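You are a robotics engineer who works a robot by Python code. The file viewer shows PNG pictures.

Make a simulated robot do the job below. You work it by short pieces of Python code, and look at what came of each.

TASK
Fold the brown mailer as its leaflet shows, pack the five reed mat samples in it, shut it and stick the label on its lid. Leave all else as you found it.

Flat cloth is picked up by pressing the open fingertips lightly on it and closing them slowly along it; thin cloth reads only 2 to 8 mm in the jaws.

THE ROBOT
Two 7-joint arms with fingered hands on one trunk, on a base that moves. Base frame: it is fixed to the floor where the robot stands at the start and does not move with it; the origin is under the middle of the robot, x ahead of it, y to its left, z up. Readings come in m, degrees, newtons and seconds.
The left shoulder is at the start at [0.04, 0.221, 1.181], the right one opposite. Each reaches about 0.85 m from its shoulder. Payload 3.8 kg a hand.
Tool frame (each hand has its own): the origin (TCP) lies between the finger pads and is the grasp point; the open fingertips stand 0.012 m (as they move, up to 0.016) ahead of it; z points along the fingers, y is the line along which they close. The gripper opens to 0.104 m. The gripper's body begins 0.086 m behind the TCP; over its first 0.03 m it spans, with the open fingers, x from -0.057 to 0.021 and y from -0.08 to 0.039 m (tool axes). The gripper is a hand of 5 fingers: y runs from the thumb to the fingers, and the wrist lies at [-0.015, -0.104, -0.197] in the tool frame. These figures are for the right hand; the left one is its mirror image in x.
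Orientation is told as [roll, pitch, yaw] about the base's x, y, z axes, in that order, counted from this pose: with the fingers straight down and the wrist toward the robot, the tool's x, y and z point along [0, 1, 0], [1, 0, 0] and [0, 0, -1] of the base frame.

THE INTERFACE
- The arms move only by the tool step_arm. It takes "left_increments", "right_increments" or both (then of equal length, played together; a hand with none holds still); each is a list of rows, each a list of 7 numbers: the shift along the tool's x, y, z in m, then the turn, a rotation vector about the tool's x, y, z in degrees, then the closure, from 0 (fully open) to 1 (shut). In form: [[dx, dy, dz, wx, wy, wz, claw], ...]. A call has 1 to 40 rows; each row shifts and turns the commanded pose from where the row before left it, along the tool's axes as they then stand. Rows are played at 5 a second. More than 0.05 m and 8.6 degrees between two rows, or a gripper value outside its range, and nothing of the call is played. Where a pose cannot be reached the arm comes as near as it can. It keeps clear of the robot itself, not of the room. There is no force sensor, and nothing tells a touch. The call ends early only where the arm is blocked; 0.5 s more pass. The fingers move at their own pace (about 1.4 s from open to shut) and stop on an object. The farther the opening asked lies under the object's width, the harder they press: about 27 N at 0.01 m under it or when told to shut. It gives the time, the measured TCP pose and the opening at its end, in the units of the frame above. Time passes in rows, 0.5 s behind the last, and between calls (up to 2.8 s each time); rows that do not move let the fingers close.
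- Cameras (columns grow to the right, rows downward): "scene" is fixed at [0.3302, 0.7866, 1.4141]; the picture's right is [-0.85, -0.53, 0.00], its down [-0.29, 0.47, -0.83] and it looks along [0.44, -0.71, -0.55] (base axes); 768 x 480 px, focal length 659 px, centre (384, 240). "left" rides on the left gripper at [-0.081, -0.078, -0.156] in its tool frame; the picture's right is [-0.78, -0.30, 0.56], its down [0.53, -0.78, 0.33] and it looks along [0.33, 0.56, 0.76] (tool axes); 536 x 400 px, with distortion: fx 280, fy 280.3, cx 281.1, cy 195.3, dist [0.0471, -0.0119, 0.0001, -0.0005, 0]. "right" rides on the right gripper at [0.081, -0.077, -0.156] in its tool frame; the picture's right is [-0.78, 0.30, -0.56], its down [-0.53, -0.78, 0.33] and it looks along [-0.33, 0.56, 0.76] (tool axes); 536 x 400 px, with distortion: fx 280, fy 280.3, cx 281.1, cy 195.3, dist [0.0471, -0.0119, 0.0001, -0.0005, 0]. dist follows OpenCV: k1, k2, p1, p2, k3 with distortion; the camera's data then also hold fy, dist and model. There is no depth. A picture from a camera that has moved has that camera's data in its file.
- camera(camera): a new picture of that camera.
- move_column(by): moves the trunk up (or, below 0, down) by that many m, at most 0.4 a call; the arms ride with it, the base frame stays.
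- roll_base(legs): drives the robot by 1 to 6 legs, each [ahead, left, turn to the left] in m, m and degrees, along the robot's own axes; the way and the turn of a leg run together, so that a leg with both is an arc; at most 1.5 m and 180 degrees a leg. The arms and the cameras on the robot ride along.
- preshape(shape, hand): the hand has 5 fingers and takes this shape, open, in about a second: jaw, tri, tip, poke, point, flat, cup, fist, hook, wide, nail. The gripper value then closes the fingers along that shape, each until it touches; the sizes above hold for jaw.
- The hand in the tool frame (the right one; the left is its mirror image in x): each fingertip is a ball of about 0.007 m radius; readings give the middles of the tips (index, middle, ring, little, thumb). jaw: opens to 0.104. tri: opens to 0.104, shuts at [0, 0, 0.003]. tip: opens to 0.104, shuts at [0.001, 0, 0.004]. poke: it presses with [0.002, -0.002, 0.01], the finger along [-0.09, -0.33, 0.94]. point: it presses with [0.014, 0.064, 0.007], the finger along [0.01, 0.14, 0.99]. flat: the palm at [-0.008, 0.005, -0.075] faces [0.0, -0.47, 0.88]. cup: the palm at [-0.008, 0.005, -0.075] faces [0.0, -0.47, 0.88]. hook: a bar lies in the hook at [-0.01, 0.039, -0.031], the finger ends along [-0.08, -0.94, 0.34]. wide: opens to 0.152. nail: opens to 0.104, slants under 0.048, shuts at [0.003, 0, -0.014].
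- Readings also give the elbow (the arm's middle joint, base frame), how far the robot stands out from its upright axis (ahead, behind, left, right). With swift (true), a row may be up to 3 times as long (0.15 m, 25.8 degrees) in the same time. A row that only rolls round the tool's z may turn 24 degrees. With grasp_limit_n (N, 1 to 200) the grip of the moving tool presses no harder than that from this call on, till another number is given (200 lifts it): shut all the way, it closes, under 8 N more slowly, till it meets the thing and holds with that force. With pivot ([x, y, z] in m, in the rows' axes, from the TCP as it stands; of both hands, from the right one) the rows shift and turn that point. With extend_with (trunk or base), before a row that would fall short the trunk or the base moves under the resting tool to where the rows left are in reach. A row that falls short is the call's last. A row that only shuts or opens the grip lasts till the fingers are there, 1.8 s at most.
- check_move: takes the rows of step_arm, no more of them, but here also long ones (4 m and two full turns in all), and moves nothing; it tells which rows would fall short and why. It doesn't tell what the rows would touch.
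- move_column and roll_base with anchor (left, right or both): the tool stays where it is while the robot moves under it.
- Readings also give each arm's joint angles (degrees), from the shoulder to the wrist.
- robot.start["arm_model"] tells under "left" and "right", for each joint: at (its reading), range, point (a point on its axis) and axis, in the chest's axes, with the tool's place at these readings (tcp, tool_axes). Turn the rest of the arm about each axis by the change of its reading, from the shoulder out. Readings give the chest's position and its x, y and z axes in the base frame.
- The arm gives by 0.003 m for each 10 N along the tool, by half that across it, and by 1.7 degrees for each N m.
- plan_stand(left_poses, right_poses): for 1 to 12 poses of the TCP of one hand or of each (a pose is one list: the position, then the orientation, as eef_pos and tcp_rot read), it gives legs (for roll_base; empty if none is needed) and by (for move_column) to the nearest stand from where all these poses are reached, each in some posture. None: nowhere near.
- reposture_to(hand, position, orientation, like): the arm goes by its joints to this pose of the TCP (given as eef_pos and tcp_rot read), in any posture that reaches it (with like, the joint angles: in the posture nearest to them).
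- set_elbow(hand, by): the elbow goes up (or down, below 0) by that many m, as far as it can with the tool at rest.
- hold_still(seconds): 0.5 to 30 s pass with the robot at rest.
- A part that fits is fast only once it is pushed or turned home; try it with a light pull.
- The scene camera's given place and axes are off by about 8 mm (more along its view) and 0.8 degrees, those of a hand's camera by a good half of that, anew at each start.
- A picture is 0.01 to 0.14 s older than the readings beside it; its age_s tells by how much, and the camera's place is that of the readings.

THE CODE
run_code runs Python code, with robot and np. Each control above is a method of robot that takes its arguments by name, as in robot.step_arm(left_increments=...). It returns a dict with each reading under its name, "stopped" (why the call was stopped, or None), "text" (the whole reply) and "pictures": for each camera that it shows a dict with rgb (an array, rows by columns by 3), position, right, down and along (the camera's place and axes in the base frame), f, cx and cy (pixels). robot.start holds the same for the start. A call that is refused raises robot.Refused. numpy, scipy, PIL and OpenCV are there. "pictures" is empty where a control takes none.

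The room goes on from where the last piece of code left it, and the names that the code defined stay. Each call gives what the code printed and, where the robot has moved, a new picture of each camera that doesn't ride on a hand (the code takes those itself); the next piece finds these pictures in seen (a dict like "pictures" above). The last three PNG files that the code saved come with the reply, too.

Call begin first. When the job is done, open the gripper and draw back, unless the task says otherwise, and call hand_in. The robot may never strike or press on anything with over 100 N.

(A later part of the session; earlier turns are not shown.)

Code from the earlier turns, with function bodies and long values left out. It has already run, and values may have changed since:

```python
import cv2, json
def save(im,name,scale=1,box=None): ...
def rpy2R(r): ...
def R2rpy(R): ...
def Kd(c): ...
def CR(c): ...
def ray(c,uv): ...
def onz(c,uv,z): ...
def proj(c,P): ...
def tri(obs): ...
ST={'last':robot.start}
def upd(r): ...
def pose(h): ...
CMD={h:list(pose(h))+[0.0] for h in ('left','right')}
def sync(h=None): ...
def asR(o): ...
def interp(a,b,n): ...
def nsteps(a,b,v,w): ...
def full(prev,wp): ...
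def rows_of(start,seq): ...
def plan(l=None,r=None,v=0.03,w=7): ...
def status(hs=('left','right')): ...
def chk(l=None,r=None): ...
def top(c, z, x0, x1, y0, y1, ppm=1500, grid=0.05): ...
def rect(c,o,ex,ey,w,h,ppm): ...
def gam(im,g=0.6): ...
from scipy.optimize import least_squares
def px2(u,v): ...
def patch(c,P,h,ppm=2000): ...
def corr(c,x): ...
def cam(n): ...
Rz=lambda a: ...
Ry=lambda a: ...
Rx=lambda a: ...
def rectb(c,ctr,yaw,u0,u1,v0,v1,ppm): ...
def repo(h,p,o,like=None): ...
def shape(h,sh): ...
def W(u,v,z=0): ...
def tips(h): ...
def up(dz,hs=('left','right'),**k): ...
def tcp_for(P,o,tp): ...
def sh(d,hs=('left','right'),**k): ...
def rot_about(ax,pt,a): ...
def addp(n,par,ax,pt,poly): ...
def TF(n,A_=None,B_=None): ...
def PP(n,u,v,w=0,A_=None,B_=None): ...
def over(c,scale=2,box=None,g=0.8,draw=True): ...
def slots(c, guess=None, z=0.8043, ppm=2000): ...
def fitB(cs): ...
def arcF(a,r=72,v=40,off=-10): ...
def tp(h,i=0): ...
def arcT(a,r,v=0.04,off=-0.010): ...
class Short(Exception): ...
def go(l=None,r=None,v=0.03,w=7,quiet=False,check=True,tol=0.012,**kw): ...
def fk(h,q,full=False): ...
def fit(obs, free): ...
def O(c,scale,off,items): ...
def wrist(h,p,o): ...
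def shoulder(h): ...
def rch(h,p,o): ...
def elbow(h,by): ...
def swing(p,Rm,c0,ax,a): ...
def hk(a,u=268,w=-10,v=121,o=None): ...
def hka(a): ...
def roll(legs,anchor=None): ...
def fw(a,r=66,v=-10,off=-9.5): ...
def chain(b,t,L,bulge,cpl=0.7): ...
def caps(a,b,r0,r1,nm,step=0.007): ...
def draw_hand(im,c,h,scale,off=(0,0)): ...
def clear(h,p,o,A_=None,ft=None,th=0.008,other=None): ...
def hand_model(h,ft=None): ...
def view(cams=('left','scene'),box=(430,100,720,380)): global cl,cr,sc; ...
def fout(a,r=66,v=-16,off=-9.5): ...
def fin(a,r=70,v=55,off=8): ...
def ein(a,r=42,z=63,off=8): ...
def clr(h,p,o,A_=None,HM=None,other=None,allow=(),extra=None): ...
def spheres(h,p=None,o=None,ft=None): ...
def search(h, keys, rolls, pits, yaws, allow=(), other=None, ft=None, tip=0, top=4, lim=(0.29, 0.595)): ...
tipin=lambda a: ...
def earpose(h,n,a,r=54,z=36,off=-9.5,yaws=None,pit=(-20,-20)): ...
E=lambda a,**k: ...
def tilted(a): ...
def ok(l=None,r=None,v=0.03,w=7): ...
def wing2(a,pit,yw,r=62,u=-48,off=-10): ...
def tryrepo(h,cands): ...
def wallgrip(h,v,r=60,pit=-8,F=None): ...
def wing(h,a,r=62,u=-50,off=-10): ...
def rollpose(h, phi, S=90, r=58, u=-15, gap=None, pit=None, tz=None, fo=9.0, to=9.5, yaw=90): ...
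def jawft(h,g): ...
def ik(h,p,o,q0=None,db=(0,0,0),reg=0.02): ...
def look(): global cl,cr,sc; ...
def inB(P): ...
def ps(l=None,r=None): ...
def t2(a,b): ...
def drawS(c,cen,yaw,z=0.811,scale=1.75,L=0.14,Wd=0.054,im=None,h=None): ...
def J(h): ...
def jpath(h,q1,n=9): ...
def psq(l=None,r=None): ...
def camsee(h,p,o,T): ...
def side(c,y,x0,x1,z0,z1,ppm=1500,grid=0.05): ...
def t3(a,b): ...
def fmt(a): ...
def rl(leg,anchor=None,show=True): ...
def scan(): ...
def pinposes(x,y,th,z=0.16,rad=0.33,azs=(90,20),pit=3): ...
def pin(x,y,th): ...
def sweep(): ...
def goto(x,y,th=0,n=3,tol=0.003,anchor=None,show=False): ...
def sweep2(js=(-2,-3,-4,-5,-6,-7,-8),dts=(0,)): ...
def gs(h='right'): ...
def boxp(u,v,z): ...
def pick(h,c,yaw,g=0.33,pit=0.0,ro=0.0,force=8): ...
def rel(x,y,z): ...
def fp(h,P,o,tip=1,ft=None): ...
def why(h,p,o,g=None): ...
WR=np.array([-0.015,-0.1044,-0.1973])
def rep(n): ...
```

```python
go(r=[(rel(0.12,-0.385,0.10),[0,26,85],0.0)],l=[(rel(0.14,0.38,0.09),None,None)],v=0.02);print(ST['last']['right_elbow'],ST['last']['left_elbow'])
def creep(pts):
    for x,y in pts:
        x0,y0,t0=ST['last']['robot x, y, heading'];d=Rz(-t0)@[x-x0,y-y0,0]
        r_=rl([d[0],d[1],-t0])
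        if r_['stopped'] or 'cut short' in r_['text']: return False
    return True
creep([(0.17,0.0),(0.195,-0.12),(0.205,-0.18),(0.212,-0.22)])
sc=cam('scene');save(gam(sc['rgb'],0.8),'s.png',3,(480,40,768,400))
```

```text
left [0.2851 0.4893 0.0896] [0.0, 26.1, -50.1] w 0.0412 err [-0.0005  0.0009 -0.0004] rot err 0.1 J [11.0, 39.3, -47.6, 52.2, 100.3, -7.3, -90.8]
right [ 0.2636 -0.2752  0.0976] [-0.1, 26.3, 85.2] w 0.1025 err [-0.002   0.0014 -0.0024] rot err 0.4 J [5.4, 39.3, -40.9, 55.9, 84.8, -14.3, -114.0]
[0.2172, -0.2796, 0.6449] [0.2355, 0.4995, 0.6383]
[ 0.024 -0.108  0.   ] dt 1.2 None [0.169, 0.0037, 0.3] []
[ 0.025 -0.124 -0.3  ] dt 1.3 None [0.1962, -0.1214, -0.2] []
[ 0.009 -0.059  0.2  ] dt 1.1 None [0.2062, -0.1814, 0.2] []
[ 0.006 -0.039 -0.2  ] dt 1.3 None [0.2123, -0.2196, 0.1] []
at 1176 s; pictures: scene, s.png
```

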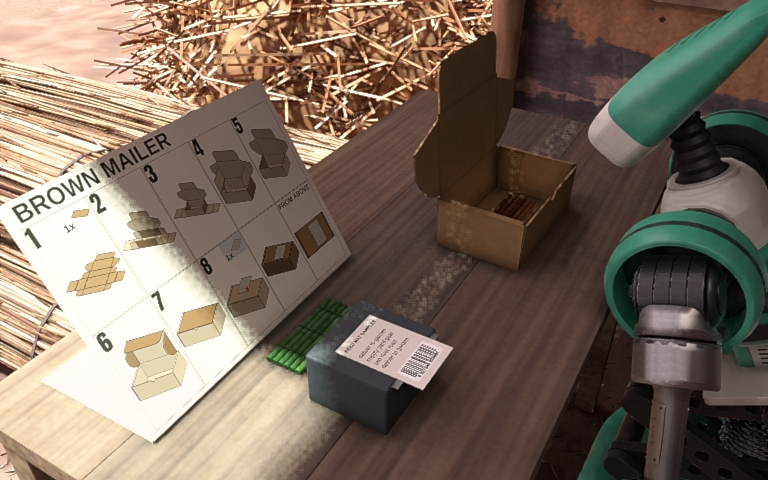

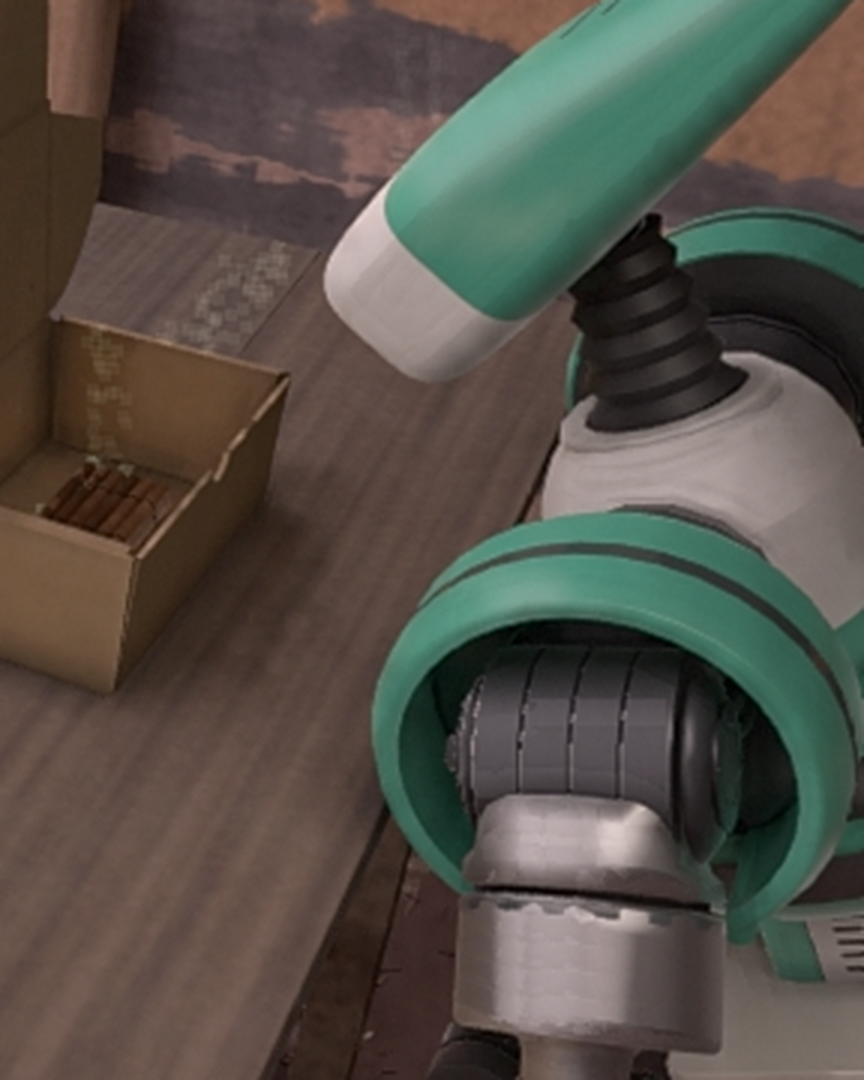

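```python
okk=creep([(0.218,-0.25),(0.220,-0.28),(0.221,-0.31),(0.221,-0.34),(0.222,-0.37),(0.222,-0.40),(0.223,-0.43)])
status();print(okk,ST['last']['right_elbow'])
cr=cam('right');save(gam(cr['rgb'],0.7),'r.png',1.75)
```

```text
[ 0.006 -0.03  -0.1  ] dt 1.3 None [0.2198, -0.2491, 0.0] []
[ 0.    -0.031 -0.   ] dt 1.2 None [0.2188, -0.2783, 0.2] []
[ 0.002 -0.032 -0.2  ] dt 1.3 None [0.2217, -0.3094, -0.3] []
[-0.001 -0.031  0.3  ] dt 1.2 None [0.2202, -0.3405, -0.1] []
[ 0.002 -0.029  0.1  ] dt 1.3 None [0.2235, -0.3679, 0.2] []
[-0.002 -0.032 -0.2  ] dt 1.2 None [0.2201, -0.4051, -0.2] []
[ 0.003 -0.025  0.2  ] dt 1.2 None [0.2245, -0.4307, -0.0] []
left [ 0.3634 -0.0472  0.0894] [-0.2, 25.9, -50.0] w 0.0412 err [0. 0. 0.] rot err 0.0 J [10.9, 39.2, -47.1, 52.0, 100.5, -7.5, -91.4]
right [ 0.3411 -0.8125  0.0984] [0.0, 26.3, 85.1] w 0.1025 err [0. 0. 0.] rot err 0.0 J [5.4, 39.3, -40.9, 55.9, 84.8, -14.3, -114.0]
True [0.2952, -0.8171, 0.6453]
at 1185 s; pictures: scene, r.png
```

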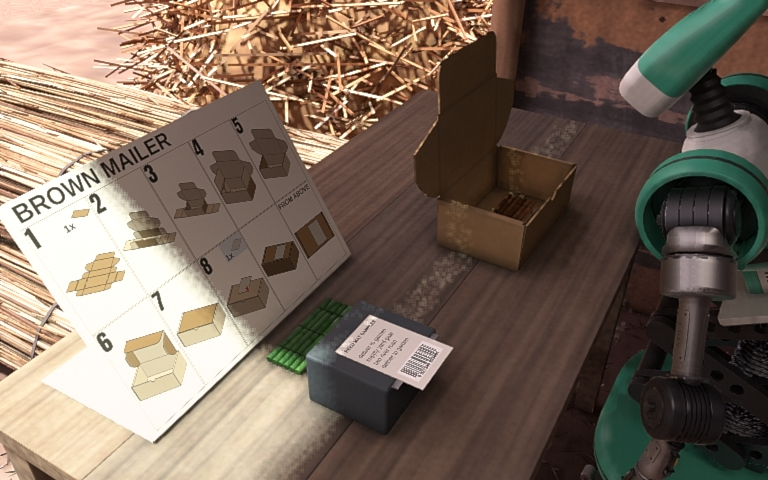

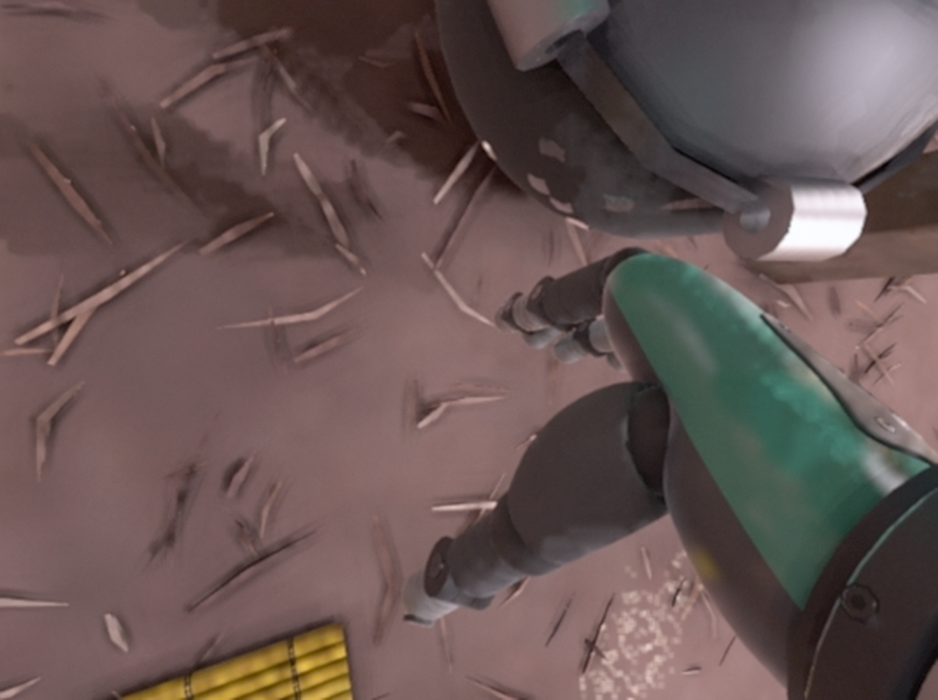

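```python
f0=cr
go(r=[([0.34,-0.87,0.13],[0,30,85],None)],v=0.015)
f1=cam('right')
go(r=[([0.33,-0.93,0.16],[0,42,85],None)],v=0.015)
f2=cam('right')
save(gam(f1['rgb'],0.7),'r1.png',1.75);save(gam(f2['rgb'],0.7),'r2.png',1.75)
save(gam(top(f2,0.0065,0.18,0.46,-1.12,-0.88,3000,0.02),0.8),'t.png')
print(f0['position'],f1['position'],f2['position'],ST['last']['right_elbow'])
```

```text
right [ 0.3397 -0.8721  0.1292] [0.1, 29.6, 85.1] w 0.1025 err [-0.0003 -0.0021 -0.0008] rot err 0.4 J [1.3, 47.9, -39.8, 62.5, 81.2, -13.7, -106.0]
right [ 0.3299 -0.9308  0.1588] [-0.2, 41.9, 84.9] w 0.1025 err [-0.0001 -0.0008 -0.0012] rot err 0.2 J [-9.4, 46.5, -23.4, 68.5, 37.7, -19.2, -72.7]
[ 0.2669 -0.807   0.2794] [ 0.2659 -0.8526  0.3116] [ 0.2601 -0.8755  0.3329] [0.2641, -0.8526, 0.6956]
at 1188 s; pictures: scene, r1.png, r2.png, t.png
```

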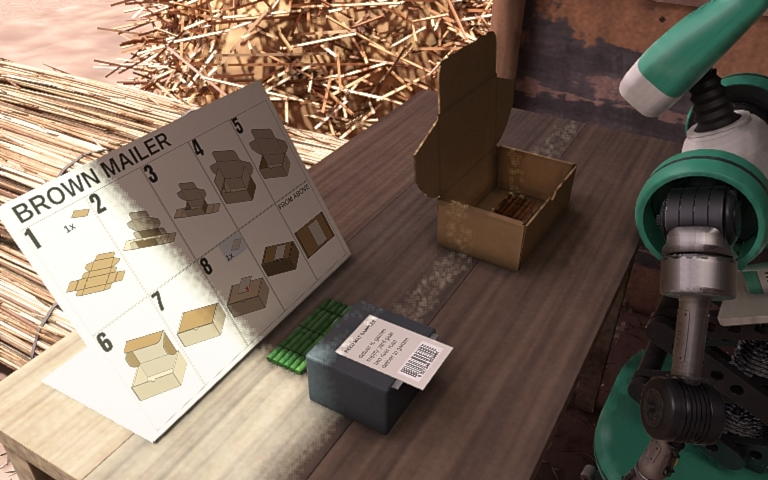

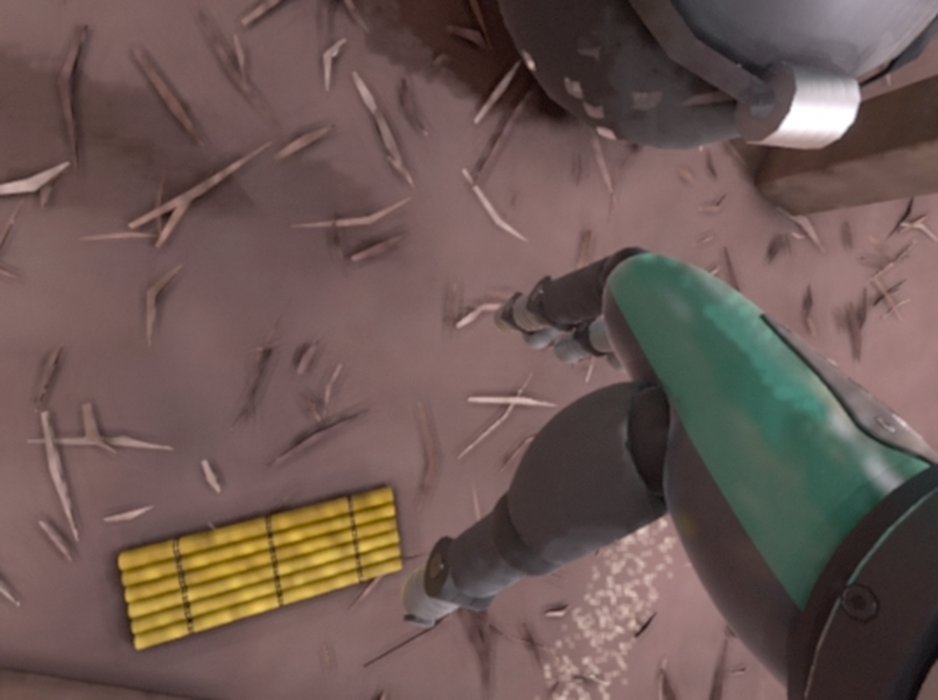

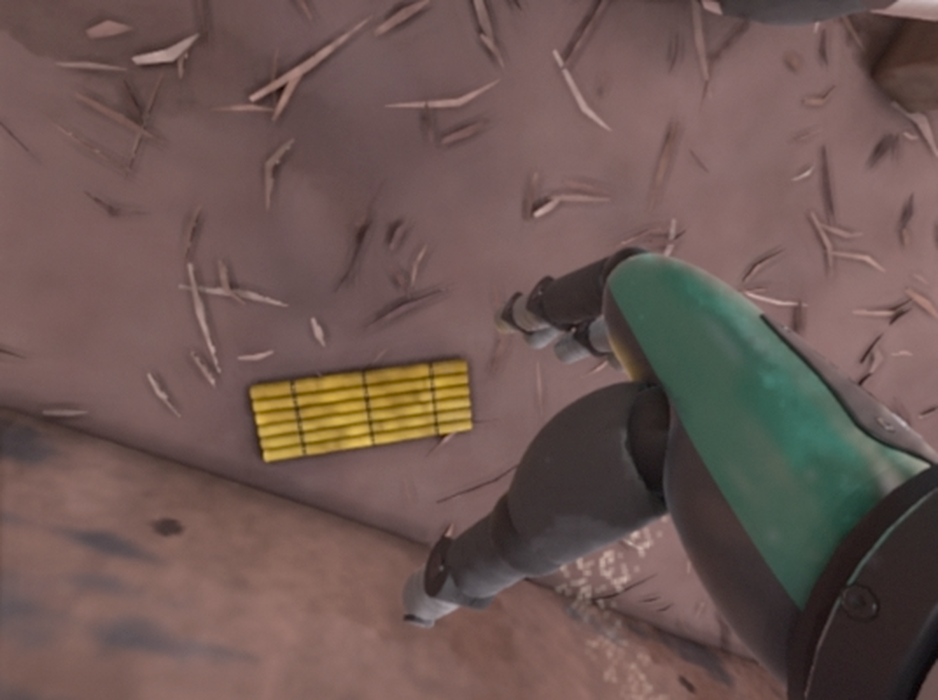

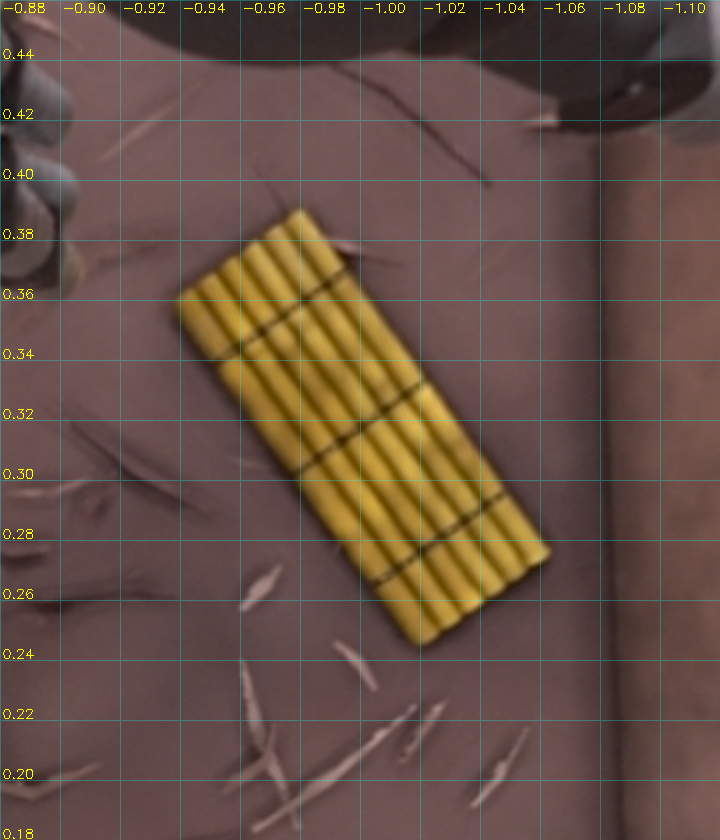

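```python
S=lambda uv:(np.array(uv)+0.5)/1.75-0.5
bx,by,bt=ST['last']['robot x, y, heading']
for n,obs in [('D',[(f0,(343,625)),(f1,(392,487)),(f2,(467,360))]),('A',[(f1,(402,568)),(f2,(471,429))]),('C',[(f1,(118,553)),(f2,(249,386))]),('B',[(f1,(137,650)),(f2,(265,462))]),
              ('straw',[(f0,(503,397)),(f1,(556,404)) ]),('roller hub',[(f0,(755,215)),(f1,(765,102))]),('roller end',[(f0,(866,218)),(f1,(860,100))])]:
    P,e=tri([(c,S(uv)) for c,uv in obs]);print(n,P.round(4),(P-[bx,by,0]).round(3),e)
print('wall',[onz(f2,S(uv),0.0).round(4) for uv in [(10,408),(200,465),(400,538),(700,640)]])
# ball from silhouette rays, resting on the floor
rays=[(f0,uv) for uv in [(438,5),(447,80),(480,145),(540,203),(600,230),(680,233)]]+[(f1,uv) for uv in [(500,10),(525,70),(570,115),(630,143),(700,147)]]
def fb(x): return [np.linalg.norm(np.cross(np.array([x[0],x[1],x[2]])-c['position'],ray(c,S(uv))))-x[2] for c,uv in rays]
s=least_squares(fb,[0.35,-0.63,0.1]);print('ball',(s.x-[bx,by,0]).round(3),np.round(s.fun,4))
```

```text
D [ 0.3575 -0.9353  0.0154] [ 0.133 -0.505  0.015] [0.0008, 0.0008, 0.0]
A [ 0.386  -0.9772  0.0181] [ 0.162 -0.547  0.018] [0.0, 0.0]
C [ 0.2447 -1.0118  0.0231] [ 0.02  -0.581  0.023] [0.0003, 0.0003]
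B [ 0.2751 -1.0525  0.026 ] [ 0.051 -0.622  0.026] [0.0002, 0.0002]
straw [ 0.1621 -0.839   0.5057] [-0.062 -0.408  0.506] [0.0202, 0.0202]
roller hub [ 0.3703 -0.7119  0.1614] [ 0.146 -0.281  0.161] [0.0006, 0.0006]
roller end [ 0.3929 -0.7028  0.1788] [ 0.169 -0.272  0.179] [0.0006, 0.0006]
wall [array([ 0.1363, -1.0931,  0.    ]), array([ 0.2416, -1.086 ,  0.    ]), array([ 0.3909, -1.085 ,  0.    ]), array([ 0.7065, -1.0698,  0.    ])]
ball [ 0.109 -0.179  0.101] [-0.0011  0.0015  0.0008  0.0001  0.0004 -0.0002 -0.0007  0.0003 -0.0011 -0.0008  0.0007]
at 1188 s; pictures: none, as the robot has not moved
```

```python
def wally(x): return -1.0865+0.03*(x-0.33)
def lowclr(h,p,o,ft=None,base=None):
    P,r,nm=hand_model(h,ft);Q=np.array(p)+P@asR(o).T
    bx,by,bt=base or ST['last']['robot x, y, heading'];q=(Q-[bx,by,0])@Rz(bt);q[:,1]=-np.abs(q[:,1])
    rho=np.hypot(q[:,0]-0.109,q[:,1]+0.179)
    rc=np.hypot(q[:,0]-0.115,np.minimum(q[:,1]+0.17,0))
    D={'ball':np.hypot(rho,q[:,2]-0.101)-0.101-r,'roll':np.hypot(rho-0.108,q[:,2]-0.165)-0.016-r,
       'cover':np.hypot(np.maximum(rc-0.085,0),np.maximum(np.abs(q[:,2]-0.22)-0.015,0))-0.027-r,'wall':Q[:,1]-wally(Q[:,0])-r}
    return {k:(round(float(d.min())*1000),nm[d.argmin()]) for k,d in D.items()}
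FLAT=np.array([[12,96,-24],[-11,106,-20],[-32,97,-25],[-54,76,-37],[40,56,-47]])/1000
o=[0,52,88];p=fp('right',rel(0.14,-0.385,0.07),o,ft=FLAT)
print(p,rch('right',p,o),lowclr('right',p,o,FLAT),lowclr('right',p,o),lowclr('right',p,o,FLAT,(0.227,-0.55+0.0,0)))
go(r=[(p,o,None)],v=0.015);shape('right','flat');print(tips('right').round(3),ST['last']['right_elbow'])
okk=creep([(0.226,-0.455),(0.227,-0.48),(0.227,-0.505),(0.227,-0.53),(0.227,-0.55)])
status();print(okk,ST['last']['right_elbow'],lowclr('right',*pose('right')))
cr=cam('right');save(gam(cr['rgb'],0.7),'r.png',1.75)
```

```text
[ 0.3506 -0.8961  0.1412] 0.549 {'ball': (93, 'index2'), 'roll': (69, 'palm'), 'cover': (85, 'wrist'), 'wall': (228, 'wrist')} {'ball': (104, 'palm'), 'roll': (69, 'palm'), 'cover': (85, 'wrist'), 'wall': (144, 'thumb3')} {'ball': (-26, 'index2'), 'roll': (-21, 'ring1'), 'cover': (-27, 'palm'), 'wall': (228, 'wrist')}
right [ 0.3505 -0.8968  0.1407] [0.4, 51.8, 88.5] w 0.1025 err [-0.0001 -0.0007 -0.0005] rot err 0.4 J [-6.4, 30.3, -13.8, 67.4, 3.2, -30.7, -61.8]
[[ 0.341 -0.817  0.08 ]
 [ 0.364 -0.822  0.069]
 [ 0.385 -0.824  0.079]
 [ 0.406 -0.827  0.104]
 [ 0.305 -0.827  0.128]] [0.243, -0.7898, 0.6489]
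[ 0.002 -0.025  0.   ] dt 1.3 None [0.2241, -0.4528, 0.1] []
[ 0.003 -0.027 -0.1  ] dt 2.6 stopped in leg 1: the robot was blocked (the scanner: something stands in the base's way); the commanded pose is now the measured one [0.228, -0.4671, -0.2] ["stopped in leg 1: the robot was blocked (the scanner: something stands in the base's way); the commanded pose is now the measured one"]
left [ 0.3677 -0.0878  0.0907] [-0.2, 26.0, -50.1] w 0.0412 err [0. 0. 0.] rot err 0.0 J [10.9, 39.2, -47.1, 52.0, 100.5, -7.5, -91.4]
right [ 0.3534 -0.9368  0.1399] [0.2, 51.8, 88.3] w 0.0001 err [0. 0. 0.] rot err 0.0 J [-6.4, 30.4, -13.8, 67.4, 3.3, -30.6, -61.8]
False [0.2485, -0.8305, 0.6499] {'ball': (96, 'index2'), 'roll': (73, 'palm'), 'cover': (89, 'wrist'), 'wall': (186, 'wrist')}
at 1194 s; pictures: scene, r.png
```

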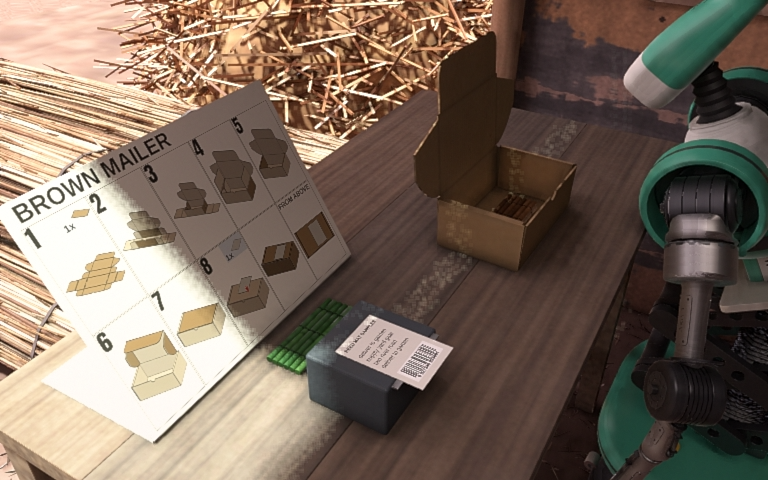

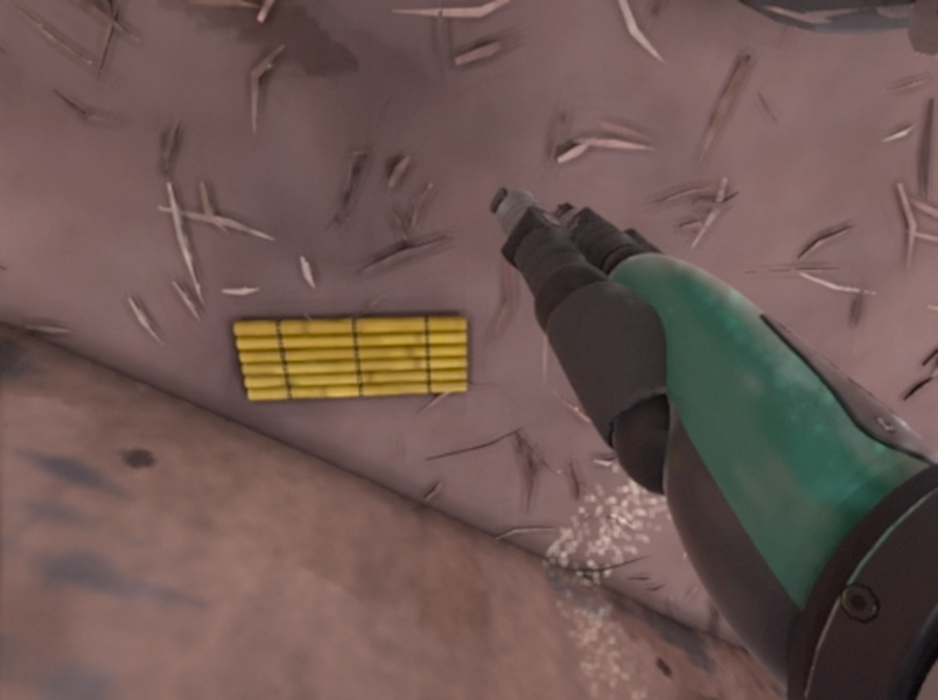

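```python
creep([(0.206,-0.448)])
x0,y0,th0=ST['last']['robot x, y, heading']
def pin1(x,y,th):
    L,Rr=pinposes(x,y,th,0.135,0.33,(90,));return fmt(psq(l=L,r=Rr))
for dt in (0,-15,-30): print(dt,pin1(x0,y0,th0+dt))
print(ST['last']['stands out'])
print('leg',[onz(f1,S(uv),0.0).round(3) for uv in [(757,185),(790,212),(768,148)]])
```

```text
[-0.022  0.019  0.2  ] dt 1.1 None [0.2058, -0.4489, 0.3] []
0 (0.21, -0.45, 0.0, 0.0)
-15 None
-30 None
[0.363, 0.389, 0.455, 0.444]
leg [array([ 0.512, -0.615,  0.   ]), array([ 0.552, -0.614,  0.   ]), array([ 0.505, -0.586,  0.   ])]
at 1195 s; pictures: scene
```

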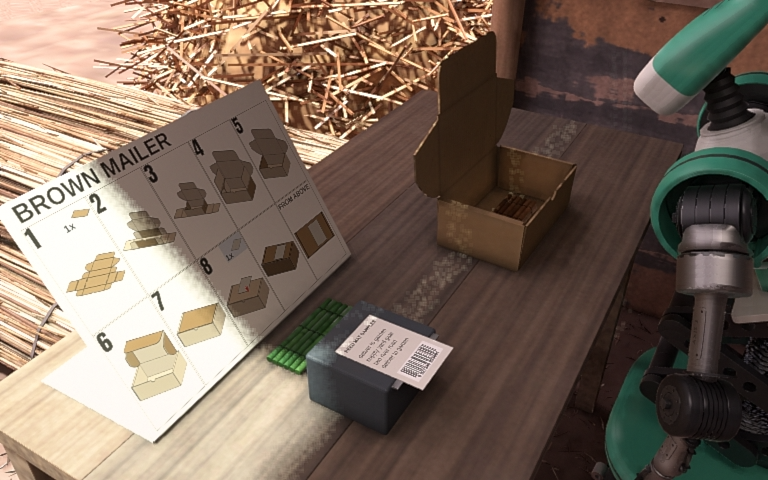

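```python
import inspect, time
status()
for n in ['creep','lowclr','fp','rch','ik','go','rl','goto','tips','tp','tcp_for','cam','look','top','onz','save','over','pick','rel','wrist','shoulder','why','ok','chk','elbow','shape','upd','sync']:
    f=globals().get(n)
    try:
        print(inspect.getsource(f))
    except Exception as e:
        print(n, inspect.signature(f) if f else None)
print(FLAT)
print({k:v for k,v in ST['last'].items() if k not in ('text','pictures')})
```

```text
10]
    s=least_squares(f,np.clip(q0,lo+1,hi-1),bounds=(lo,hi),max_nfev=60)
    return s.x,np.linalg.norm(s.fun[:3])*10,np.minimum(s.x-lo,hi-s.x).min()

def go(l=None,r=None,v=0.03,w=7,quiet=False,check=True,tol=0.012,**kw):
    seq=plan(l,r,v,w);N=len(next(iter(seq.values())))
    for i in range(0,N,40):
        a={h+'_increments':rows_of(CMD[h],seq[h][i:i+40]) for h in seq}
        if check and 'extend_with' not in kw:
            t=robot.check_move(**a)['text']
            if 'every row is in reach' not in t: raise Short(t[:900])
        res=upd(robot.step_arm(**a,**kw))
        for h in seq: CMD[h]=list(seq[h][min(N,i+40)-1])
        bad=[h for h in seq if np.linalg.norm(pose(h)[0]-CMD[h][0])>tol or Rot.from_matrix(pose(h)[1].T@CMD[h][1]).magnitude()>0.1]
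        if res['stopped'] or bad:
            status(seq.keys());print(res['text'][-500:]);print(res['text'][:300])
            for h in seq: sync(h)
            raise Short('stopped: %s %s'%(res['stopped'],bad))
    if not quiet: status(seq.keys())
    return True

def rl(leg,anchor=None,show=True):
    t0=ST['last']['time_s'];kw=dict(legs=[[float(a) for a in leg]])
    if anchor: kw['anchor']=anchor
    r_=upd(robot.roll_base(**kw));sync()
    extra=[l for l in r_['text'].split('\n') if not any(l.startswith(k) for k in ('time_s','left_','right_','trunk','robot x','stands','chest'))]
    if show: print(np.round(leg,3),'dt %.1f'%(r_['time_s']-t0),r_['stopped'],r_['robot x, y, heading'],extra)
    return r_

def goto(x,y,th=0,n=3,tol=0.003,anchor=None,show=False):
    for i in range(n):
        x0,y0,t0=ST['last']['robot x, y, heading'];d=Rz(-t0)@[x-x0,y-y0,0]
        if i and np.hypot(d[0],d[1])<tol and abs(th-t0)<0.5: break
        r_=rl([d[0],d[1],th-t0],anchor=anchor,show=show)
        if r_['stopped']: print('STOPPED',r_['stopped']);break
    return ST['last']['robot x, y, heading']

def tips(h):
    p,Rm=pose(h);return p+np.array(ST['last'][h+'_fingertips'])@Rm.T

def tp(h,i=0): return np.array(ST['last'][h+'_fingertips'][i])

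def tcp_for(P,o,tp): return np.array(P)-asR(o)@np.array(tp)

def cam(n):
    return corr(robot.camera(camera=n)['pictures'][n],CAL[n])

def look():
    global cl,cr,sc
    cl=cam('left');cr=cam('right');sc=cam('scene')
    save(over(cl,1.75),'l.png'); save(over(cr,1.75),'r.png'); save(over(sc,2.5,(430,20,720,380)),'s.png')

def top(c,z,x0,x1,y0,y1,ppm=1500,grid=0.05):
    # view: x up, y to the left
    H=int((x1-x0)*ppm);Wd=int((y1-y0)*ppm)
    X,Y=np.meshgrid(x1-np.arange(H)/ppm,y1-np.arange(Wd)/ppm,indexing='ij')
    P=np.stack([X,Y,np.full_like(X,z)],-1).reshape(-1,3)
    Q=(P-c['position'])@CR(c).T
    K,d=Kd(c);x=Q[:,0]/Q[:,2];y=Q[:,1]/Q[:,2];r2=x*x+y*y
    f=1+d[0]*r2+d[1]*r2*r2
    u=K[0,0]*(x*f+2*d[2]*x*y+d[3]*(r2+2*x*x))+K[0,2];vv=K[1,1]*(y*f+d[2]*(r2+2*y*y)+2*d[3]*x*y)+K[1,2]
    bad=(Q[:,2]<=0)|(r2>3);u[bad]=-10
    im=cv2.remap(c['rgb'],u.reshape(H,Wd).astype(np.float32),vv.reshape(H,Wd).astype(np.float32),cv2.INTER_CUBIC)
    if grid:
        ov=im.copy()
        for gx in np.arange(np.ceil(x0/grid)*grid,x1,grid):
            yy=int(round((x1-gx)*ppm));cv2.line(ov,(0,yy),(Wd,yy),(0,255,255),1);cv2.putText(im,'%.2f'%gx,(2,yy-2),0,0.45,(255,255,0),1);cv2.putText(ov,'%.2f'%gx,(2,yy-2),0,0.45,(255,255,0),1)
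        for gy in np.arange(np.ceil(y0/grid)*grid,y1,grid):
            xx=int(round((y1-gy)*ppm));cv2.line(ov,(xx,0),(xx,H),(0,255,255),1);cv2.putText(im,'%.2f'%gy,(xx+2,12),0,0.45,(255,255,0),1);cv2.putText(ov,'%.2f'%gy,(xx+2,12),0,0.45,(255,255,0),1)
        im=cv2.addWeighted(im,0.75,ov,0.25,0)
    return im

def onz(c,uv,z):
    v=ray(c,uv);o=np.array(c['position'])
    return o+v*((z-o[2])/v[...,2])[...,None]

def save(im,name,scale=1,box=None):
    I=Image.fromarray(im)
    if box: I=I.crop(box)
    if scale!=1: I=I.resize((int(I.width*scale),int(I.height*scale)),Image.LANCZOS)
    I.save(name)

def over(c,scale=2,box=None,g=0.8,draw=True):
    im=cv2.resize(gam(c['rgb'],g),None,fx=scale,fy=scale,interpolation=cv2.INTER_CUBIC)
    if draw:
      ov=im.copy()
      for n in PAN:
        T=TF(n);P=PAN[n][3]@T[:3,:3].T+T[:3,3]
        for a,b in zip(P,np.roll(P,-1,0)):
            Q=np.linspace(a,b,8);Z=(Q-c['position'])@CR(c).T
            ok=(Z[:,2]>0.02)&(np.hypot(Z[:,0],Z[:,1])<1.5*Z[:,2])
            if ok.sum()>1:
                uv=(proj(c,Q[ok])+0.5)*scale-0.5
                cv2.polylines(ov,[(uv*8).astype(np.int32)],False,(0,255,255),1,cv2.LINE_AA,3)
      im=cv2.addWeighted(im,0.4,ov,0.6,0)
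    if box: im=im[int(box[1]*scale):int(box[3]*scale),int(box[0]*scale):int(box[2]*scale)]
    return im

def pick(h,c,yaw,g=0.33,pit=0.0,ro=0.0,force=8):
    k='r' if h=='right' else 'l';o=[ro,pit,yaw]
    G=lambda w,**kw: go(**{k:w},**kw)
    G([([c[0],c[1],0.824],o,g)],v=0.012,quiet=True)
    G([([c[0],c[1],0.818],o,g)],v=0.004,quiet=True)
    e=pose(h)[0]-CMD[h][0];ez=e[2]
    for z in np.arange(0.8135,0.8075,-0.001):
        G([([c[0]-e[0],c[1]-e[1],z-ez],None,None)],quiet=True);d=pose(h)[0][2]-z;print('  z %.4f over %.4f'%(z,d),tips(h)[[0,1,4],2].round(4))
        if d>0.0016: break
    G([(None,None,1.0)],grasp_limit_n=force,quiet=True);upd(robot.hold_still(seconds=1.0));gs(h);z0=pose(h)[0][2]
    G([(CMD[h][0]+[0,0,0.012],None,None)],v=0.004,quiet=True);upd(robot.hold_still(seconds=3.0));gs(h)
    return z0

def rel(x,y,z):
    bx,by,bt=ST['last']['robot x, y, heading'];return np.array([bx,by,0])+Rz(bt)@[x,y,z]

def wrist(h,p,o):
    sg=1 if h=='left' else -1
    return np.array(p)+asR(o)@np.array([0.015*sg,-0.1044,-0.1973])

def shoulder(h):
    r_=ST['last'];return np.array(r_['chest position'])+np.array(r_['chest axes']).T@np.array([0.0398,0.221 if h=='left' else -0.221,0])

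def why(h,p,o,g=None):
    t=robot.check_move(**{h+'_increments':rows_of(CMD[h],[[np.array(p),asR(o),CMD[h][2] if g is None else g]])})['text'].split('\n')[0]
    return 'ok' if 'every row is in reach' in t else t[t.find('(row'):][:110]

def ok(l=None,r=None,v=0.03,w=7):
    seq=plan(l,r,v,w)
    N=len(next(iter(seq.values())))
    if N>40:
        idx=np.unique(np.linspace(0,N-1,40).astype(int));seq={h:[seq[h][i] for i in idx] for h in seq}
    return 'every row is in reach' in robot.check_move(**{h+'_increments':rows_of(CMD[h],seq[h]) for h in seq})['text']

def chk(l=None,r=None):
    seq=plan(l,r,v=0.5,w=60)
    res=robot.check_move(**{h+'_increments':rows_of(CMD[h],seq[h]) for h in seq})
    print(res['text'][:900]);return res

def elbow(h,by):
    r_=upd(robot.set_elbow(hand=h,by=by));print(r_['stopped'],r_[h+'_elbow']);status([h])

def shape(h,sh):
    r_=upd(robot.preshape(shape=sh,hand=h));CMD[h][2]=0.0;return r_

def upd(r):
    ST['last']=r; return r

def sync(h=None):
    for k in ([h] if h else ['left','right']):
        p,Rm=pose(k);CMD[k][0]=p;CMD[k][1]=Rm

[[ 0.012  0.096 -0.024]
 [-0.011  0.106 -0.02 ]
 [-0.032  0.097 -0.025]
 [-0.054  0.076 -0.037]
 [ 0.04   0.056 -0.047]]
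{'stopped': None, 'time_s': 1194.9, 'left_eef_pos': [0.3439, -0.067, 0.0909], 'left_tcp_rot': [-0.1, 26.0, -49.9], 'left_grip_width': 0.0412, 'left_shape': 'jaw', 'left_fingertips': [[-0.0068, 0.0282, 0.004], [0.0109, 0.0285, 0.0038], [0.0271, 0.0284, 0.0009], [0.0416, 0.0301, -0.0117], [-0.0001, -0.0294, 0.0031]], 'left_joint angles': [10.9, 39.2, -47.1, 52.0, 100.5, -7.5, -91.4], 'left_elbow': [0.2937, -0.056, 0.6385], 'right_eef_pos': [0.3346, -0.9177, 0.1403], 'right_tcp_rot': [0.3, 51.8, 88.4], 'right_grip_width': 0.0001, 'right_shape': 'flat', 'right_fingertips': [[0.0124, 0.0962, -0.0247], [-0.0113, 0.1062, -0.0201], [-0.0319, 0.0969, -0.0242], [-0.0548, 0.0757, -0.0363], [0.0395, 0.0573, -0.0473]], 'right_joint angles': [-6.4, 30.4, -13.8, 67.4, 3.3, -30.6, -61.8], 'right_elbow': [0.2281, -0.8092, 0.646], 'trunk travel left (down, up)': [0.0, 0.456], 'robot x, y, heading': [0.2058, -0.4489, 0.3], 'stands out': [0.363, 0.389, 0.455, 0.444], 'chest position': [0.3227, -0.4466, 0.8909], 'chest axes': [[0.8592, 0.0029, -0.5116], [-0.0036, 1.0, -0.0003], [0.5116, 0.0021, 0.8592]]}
at 1195 s; pictures: none, as the robot has not moved
```

```python
cr=cam('right');save(gam(cr['rgb'],0.7),'r.png',2)
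save(gam(top(cr,0.009,0.1,0.6,-1.15,-0.7,ppm=2000),0.7),'t.png')
```

```text
at 1195 s; pictures: r.png, t.png
```

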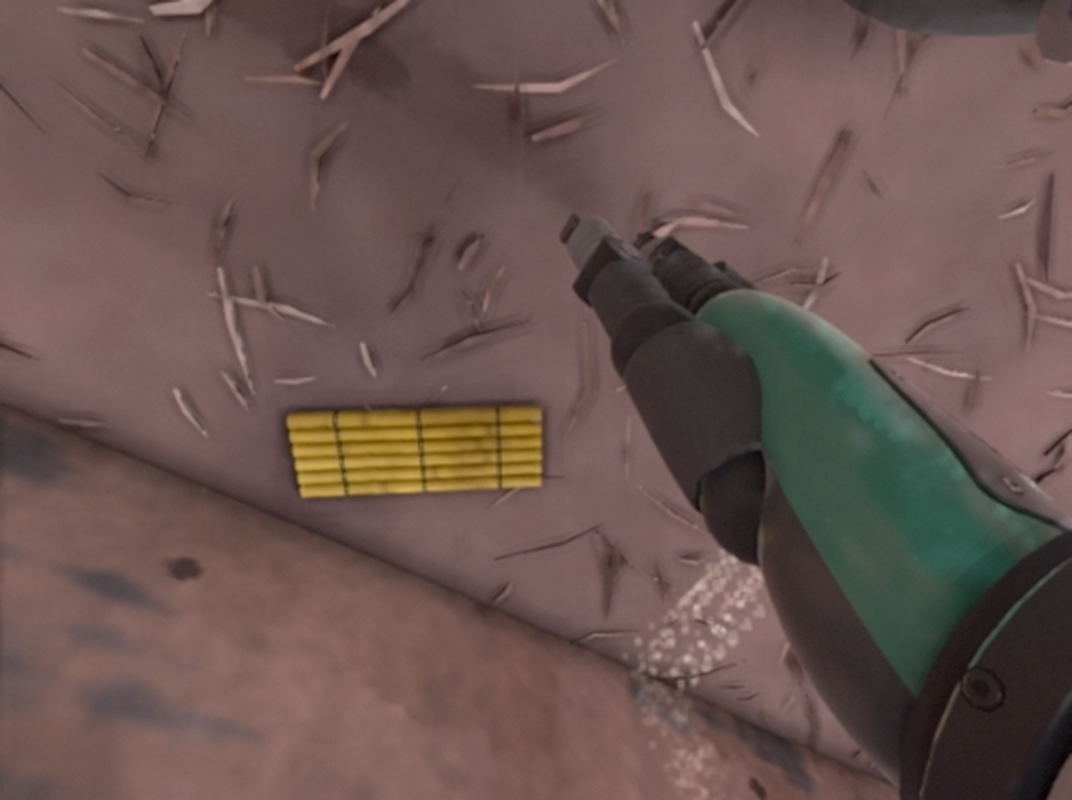

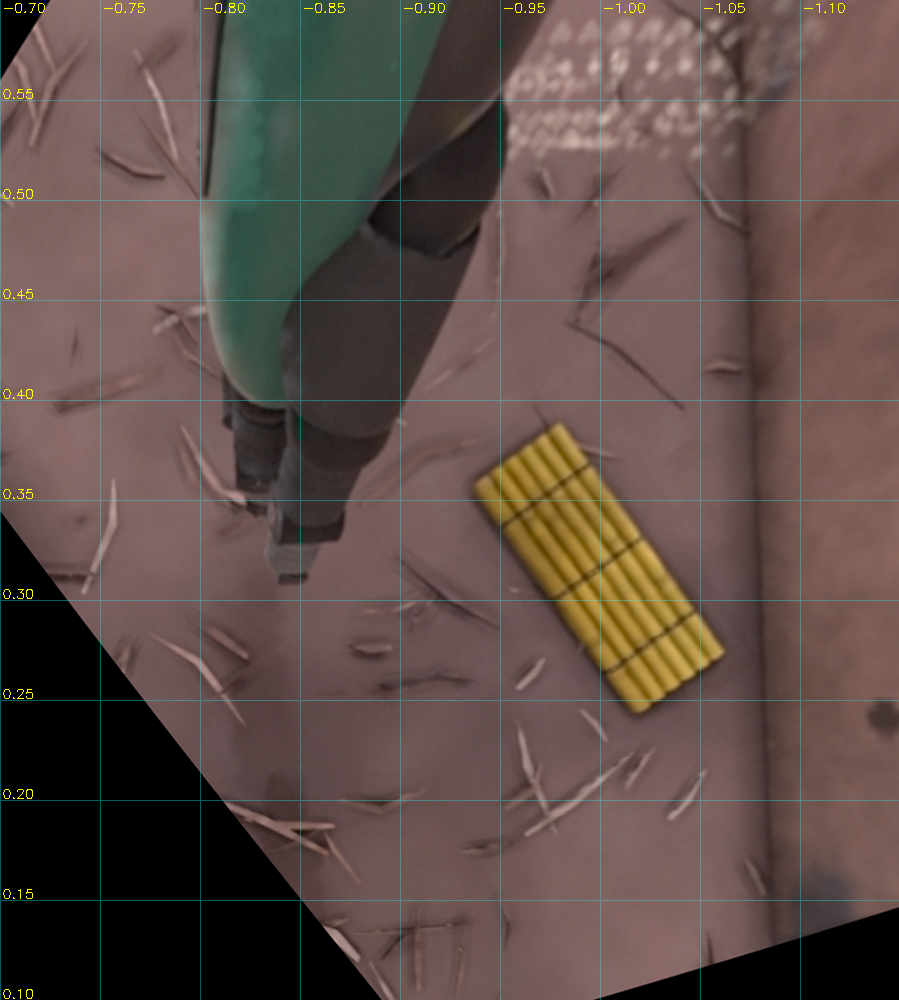

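```python
print(creep([(0.214,-0.460),(0.216,-0.473)]))
print(shoulder('right'))
```

```text
[ 0.008 -0.011 -0.3  ] dt 1.2 None [0.2138, -0.4573, 0.2] []
[ 0.002 -0.016 -0.2  ] dt 1.1 None [0.2182, -0.4774, -0.2] []
True
[ 0.3669 -0.6969  0.8693]
at 1197 s; pictures: scene
```

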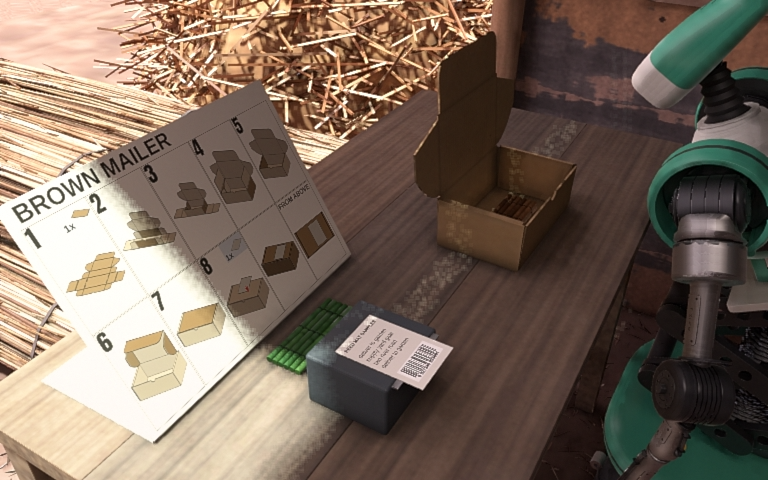

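```python
FT=np.array(ST['last']['right_fingertips'])
S=shoulder('right')
for P in [(0.358,-0.950,0.016),(0.360,-0.955,0.016),(0.360,-0.960,0.016),(0.358,-0.950,0.012)]:
    best=min([(rch('right',fp('right',P,[ro,pi,ya]),[ro,pi,ya]),ro,pi,ya) for ro in (-4,-2,0,2,4) for pi in range(58,74,2) for ya in (85,90,95)])
    o=list(best[1:]);p=fp('right',P,o)
    print(P,best,p.round(4),why('right',p,o),lowclr('right',p,o),(p+FT@asR(o).T).round(3).tolist())
    print(ik('right',p,o,J('right')))
```

```text
(0.358, -0.95, 0.016) (0.615, -4, 64, 85) [ 0.3425 -1.0142  0.1023] ok {'ball': (147, 'wrist'), 'roll': (107, 'wrist'), 'cover': (88, 'wrist'), 'wall': (127, 'ring3')} [[0.334, -0.95, 0.026], [0.358, -0.95, 0.016], [0.378, -0.951, 0.027], [0.4, -0.95, 0.052], [0.306, -0.946, 0.07]]
(array([ 17.184 ,  27.269 , -37.3127,  28.4593, -25.0653, -20.1059, -21.6038]), np.float64(0.02396759867170368), np.float64(26.45932265204178))
(0.36, -0.955, 0.016) (0.616, -4, 66, 85) [ 0.3447 -1.0161  0.1045] ok {'ball': (143, 'wrist'), 'roll': (103, 'wrist'), 'cover': (84, 'wrist'), 'wall': (122, 'ring3')} [[0.336, -0.954, 0.026], [0.36, -0.955, 0.016], [0.38, -0.956, 0.027], [0.403, -0.954, 0.052], [0.308, -0.949, 0.07]]
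(array([ 17.8609,  26.0764, -35.9765,  27.1257, -28.182 , -21.7696, -20.4728]), np.float64(0.029297265684076874), np.float64(25.12565409646025))
(0.36, -0.96, 0.016) (0.618, -4, 64, 85) [ 0.3445 -1.0242  0.1023] ok {'ball': (155, 'wrist'), 'roll': (115, 'wrist'), 'cover': (98, 'wrist'), 'wall': (117, 'ring3')} [[0.336, -0.96, 0.026], [0.36, -0.96, 0.016], [0.38, -0.961, 0.027], [0.402, -0.96, 0.052], [0.308, -0.956, 0.07]]
(array([ 19.4977,  27.0538, -39.6283,  24.2862, -25.3013, -17.7222, -19.6394]), np.float64(0.04311417502802249), np.float64(22.28620024299483))
(0.358, -0.95, 0.012) (0.619, -4, 64, 85) [ 0.3425 -1.0142  0.0983] ok {'ball': (145, 'wrist'), 'roll': (104, 'wrist'), 'cover': (87, 'wrist'), 'wall': (127, 'ring3')} [[0.334, -0.95, 0.022], [0.358, -0.95, 0.012], [0.378, -0.951, 0.023], [0.4, -0.95, 0.048], [0.306, -0.946, 0.066]]
(array([ 19.7961,  25.4818, -38.9675,  23.0472, -28.2727, -17.9783, -17.7222]), np.float64(0.0541105311071901), np.float64(21.04719689849266))
at 1197 s; pictures: scene
```

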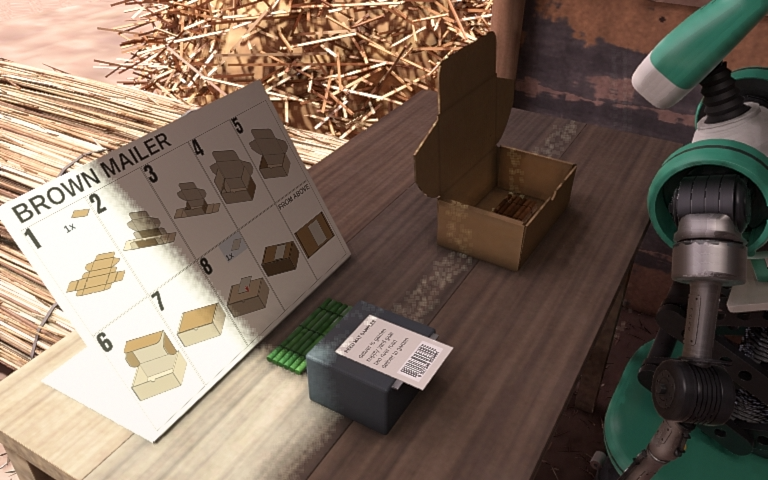

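```python
print(creep([(0.216,-0.485)]))
o=[-3,65,87]
P=(0.358,-0.954,0.040);p=fp('right',P,o)
print(shoulder('right'),rch('right',p,o),rch('right',p-[0,0,0.026],o))
go(r=[(p,o,0.0)],v=0.01,w=3)
print(tips('right').round(4),J('right'))
cr=cam('right');im=gam(cr['rgb'],0.7).copy();im=cv2.resize(im,None,fx=2,fy=2,interpolation=cv2.INTER_CUBIC)
for q,col in [(tips('right')[1],(255,0,0)),([0.358,-0.954,0.009],(0,255,255))]:
    uv=(proj(cr,np.array([q]))[0]+0.5)*2;cv2.circle(im,(int(uv[0]),int(uv[1])),3,col,-1)
save(im,'r.png')
save(gam(top(cr,0.009,0.2,0.5,-1.12,-0.82,ppm=2000),0.7),'t.png')
```

```text
[-0.002 -0.008  0.2  ] dt 0.8 None [0.2098, -0.4812, 0.2] []
True
[ 0.3671 -0.7039  0.87  ] 0.592 0.617
right [ 0.3435 -1.0172  0.127 ] [-3.1, 65.0, 86.7] w 0.0001 err [-0.001  -0.0002 -0.0005] rot err 0.2 J [3.9, 22.8, -7.4, 46.9, -25.5, -25.4, -48.9]
[[ 0.3334 -0.9541  0.05  ]
 [ 0.3573 -0.9543  0.0395]
 [ 0.3777 -0.9546  0.0501]
 [ 0.4001 -0.9528  0.075 ]
 [ 0.3053 -0.9498  0.0941]] [  3.9  22.8  -7.4  46.9 -25.5 -25.4 -48.9]
at 1200 s; pictures: scene, r.png, t.png
```

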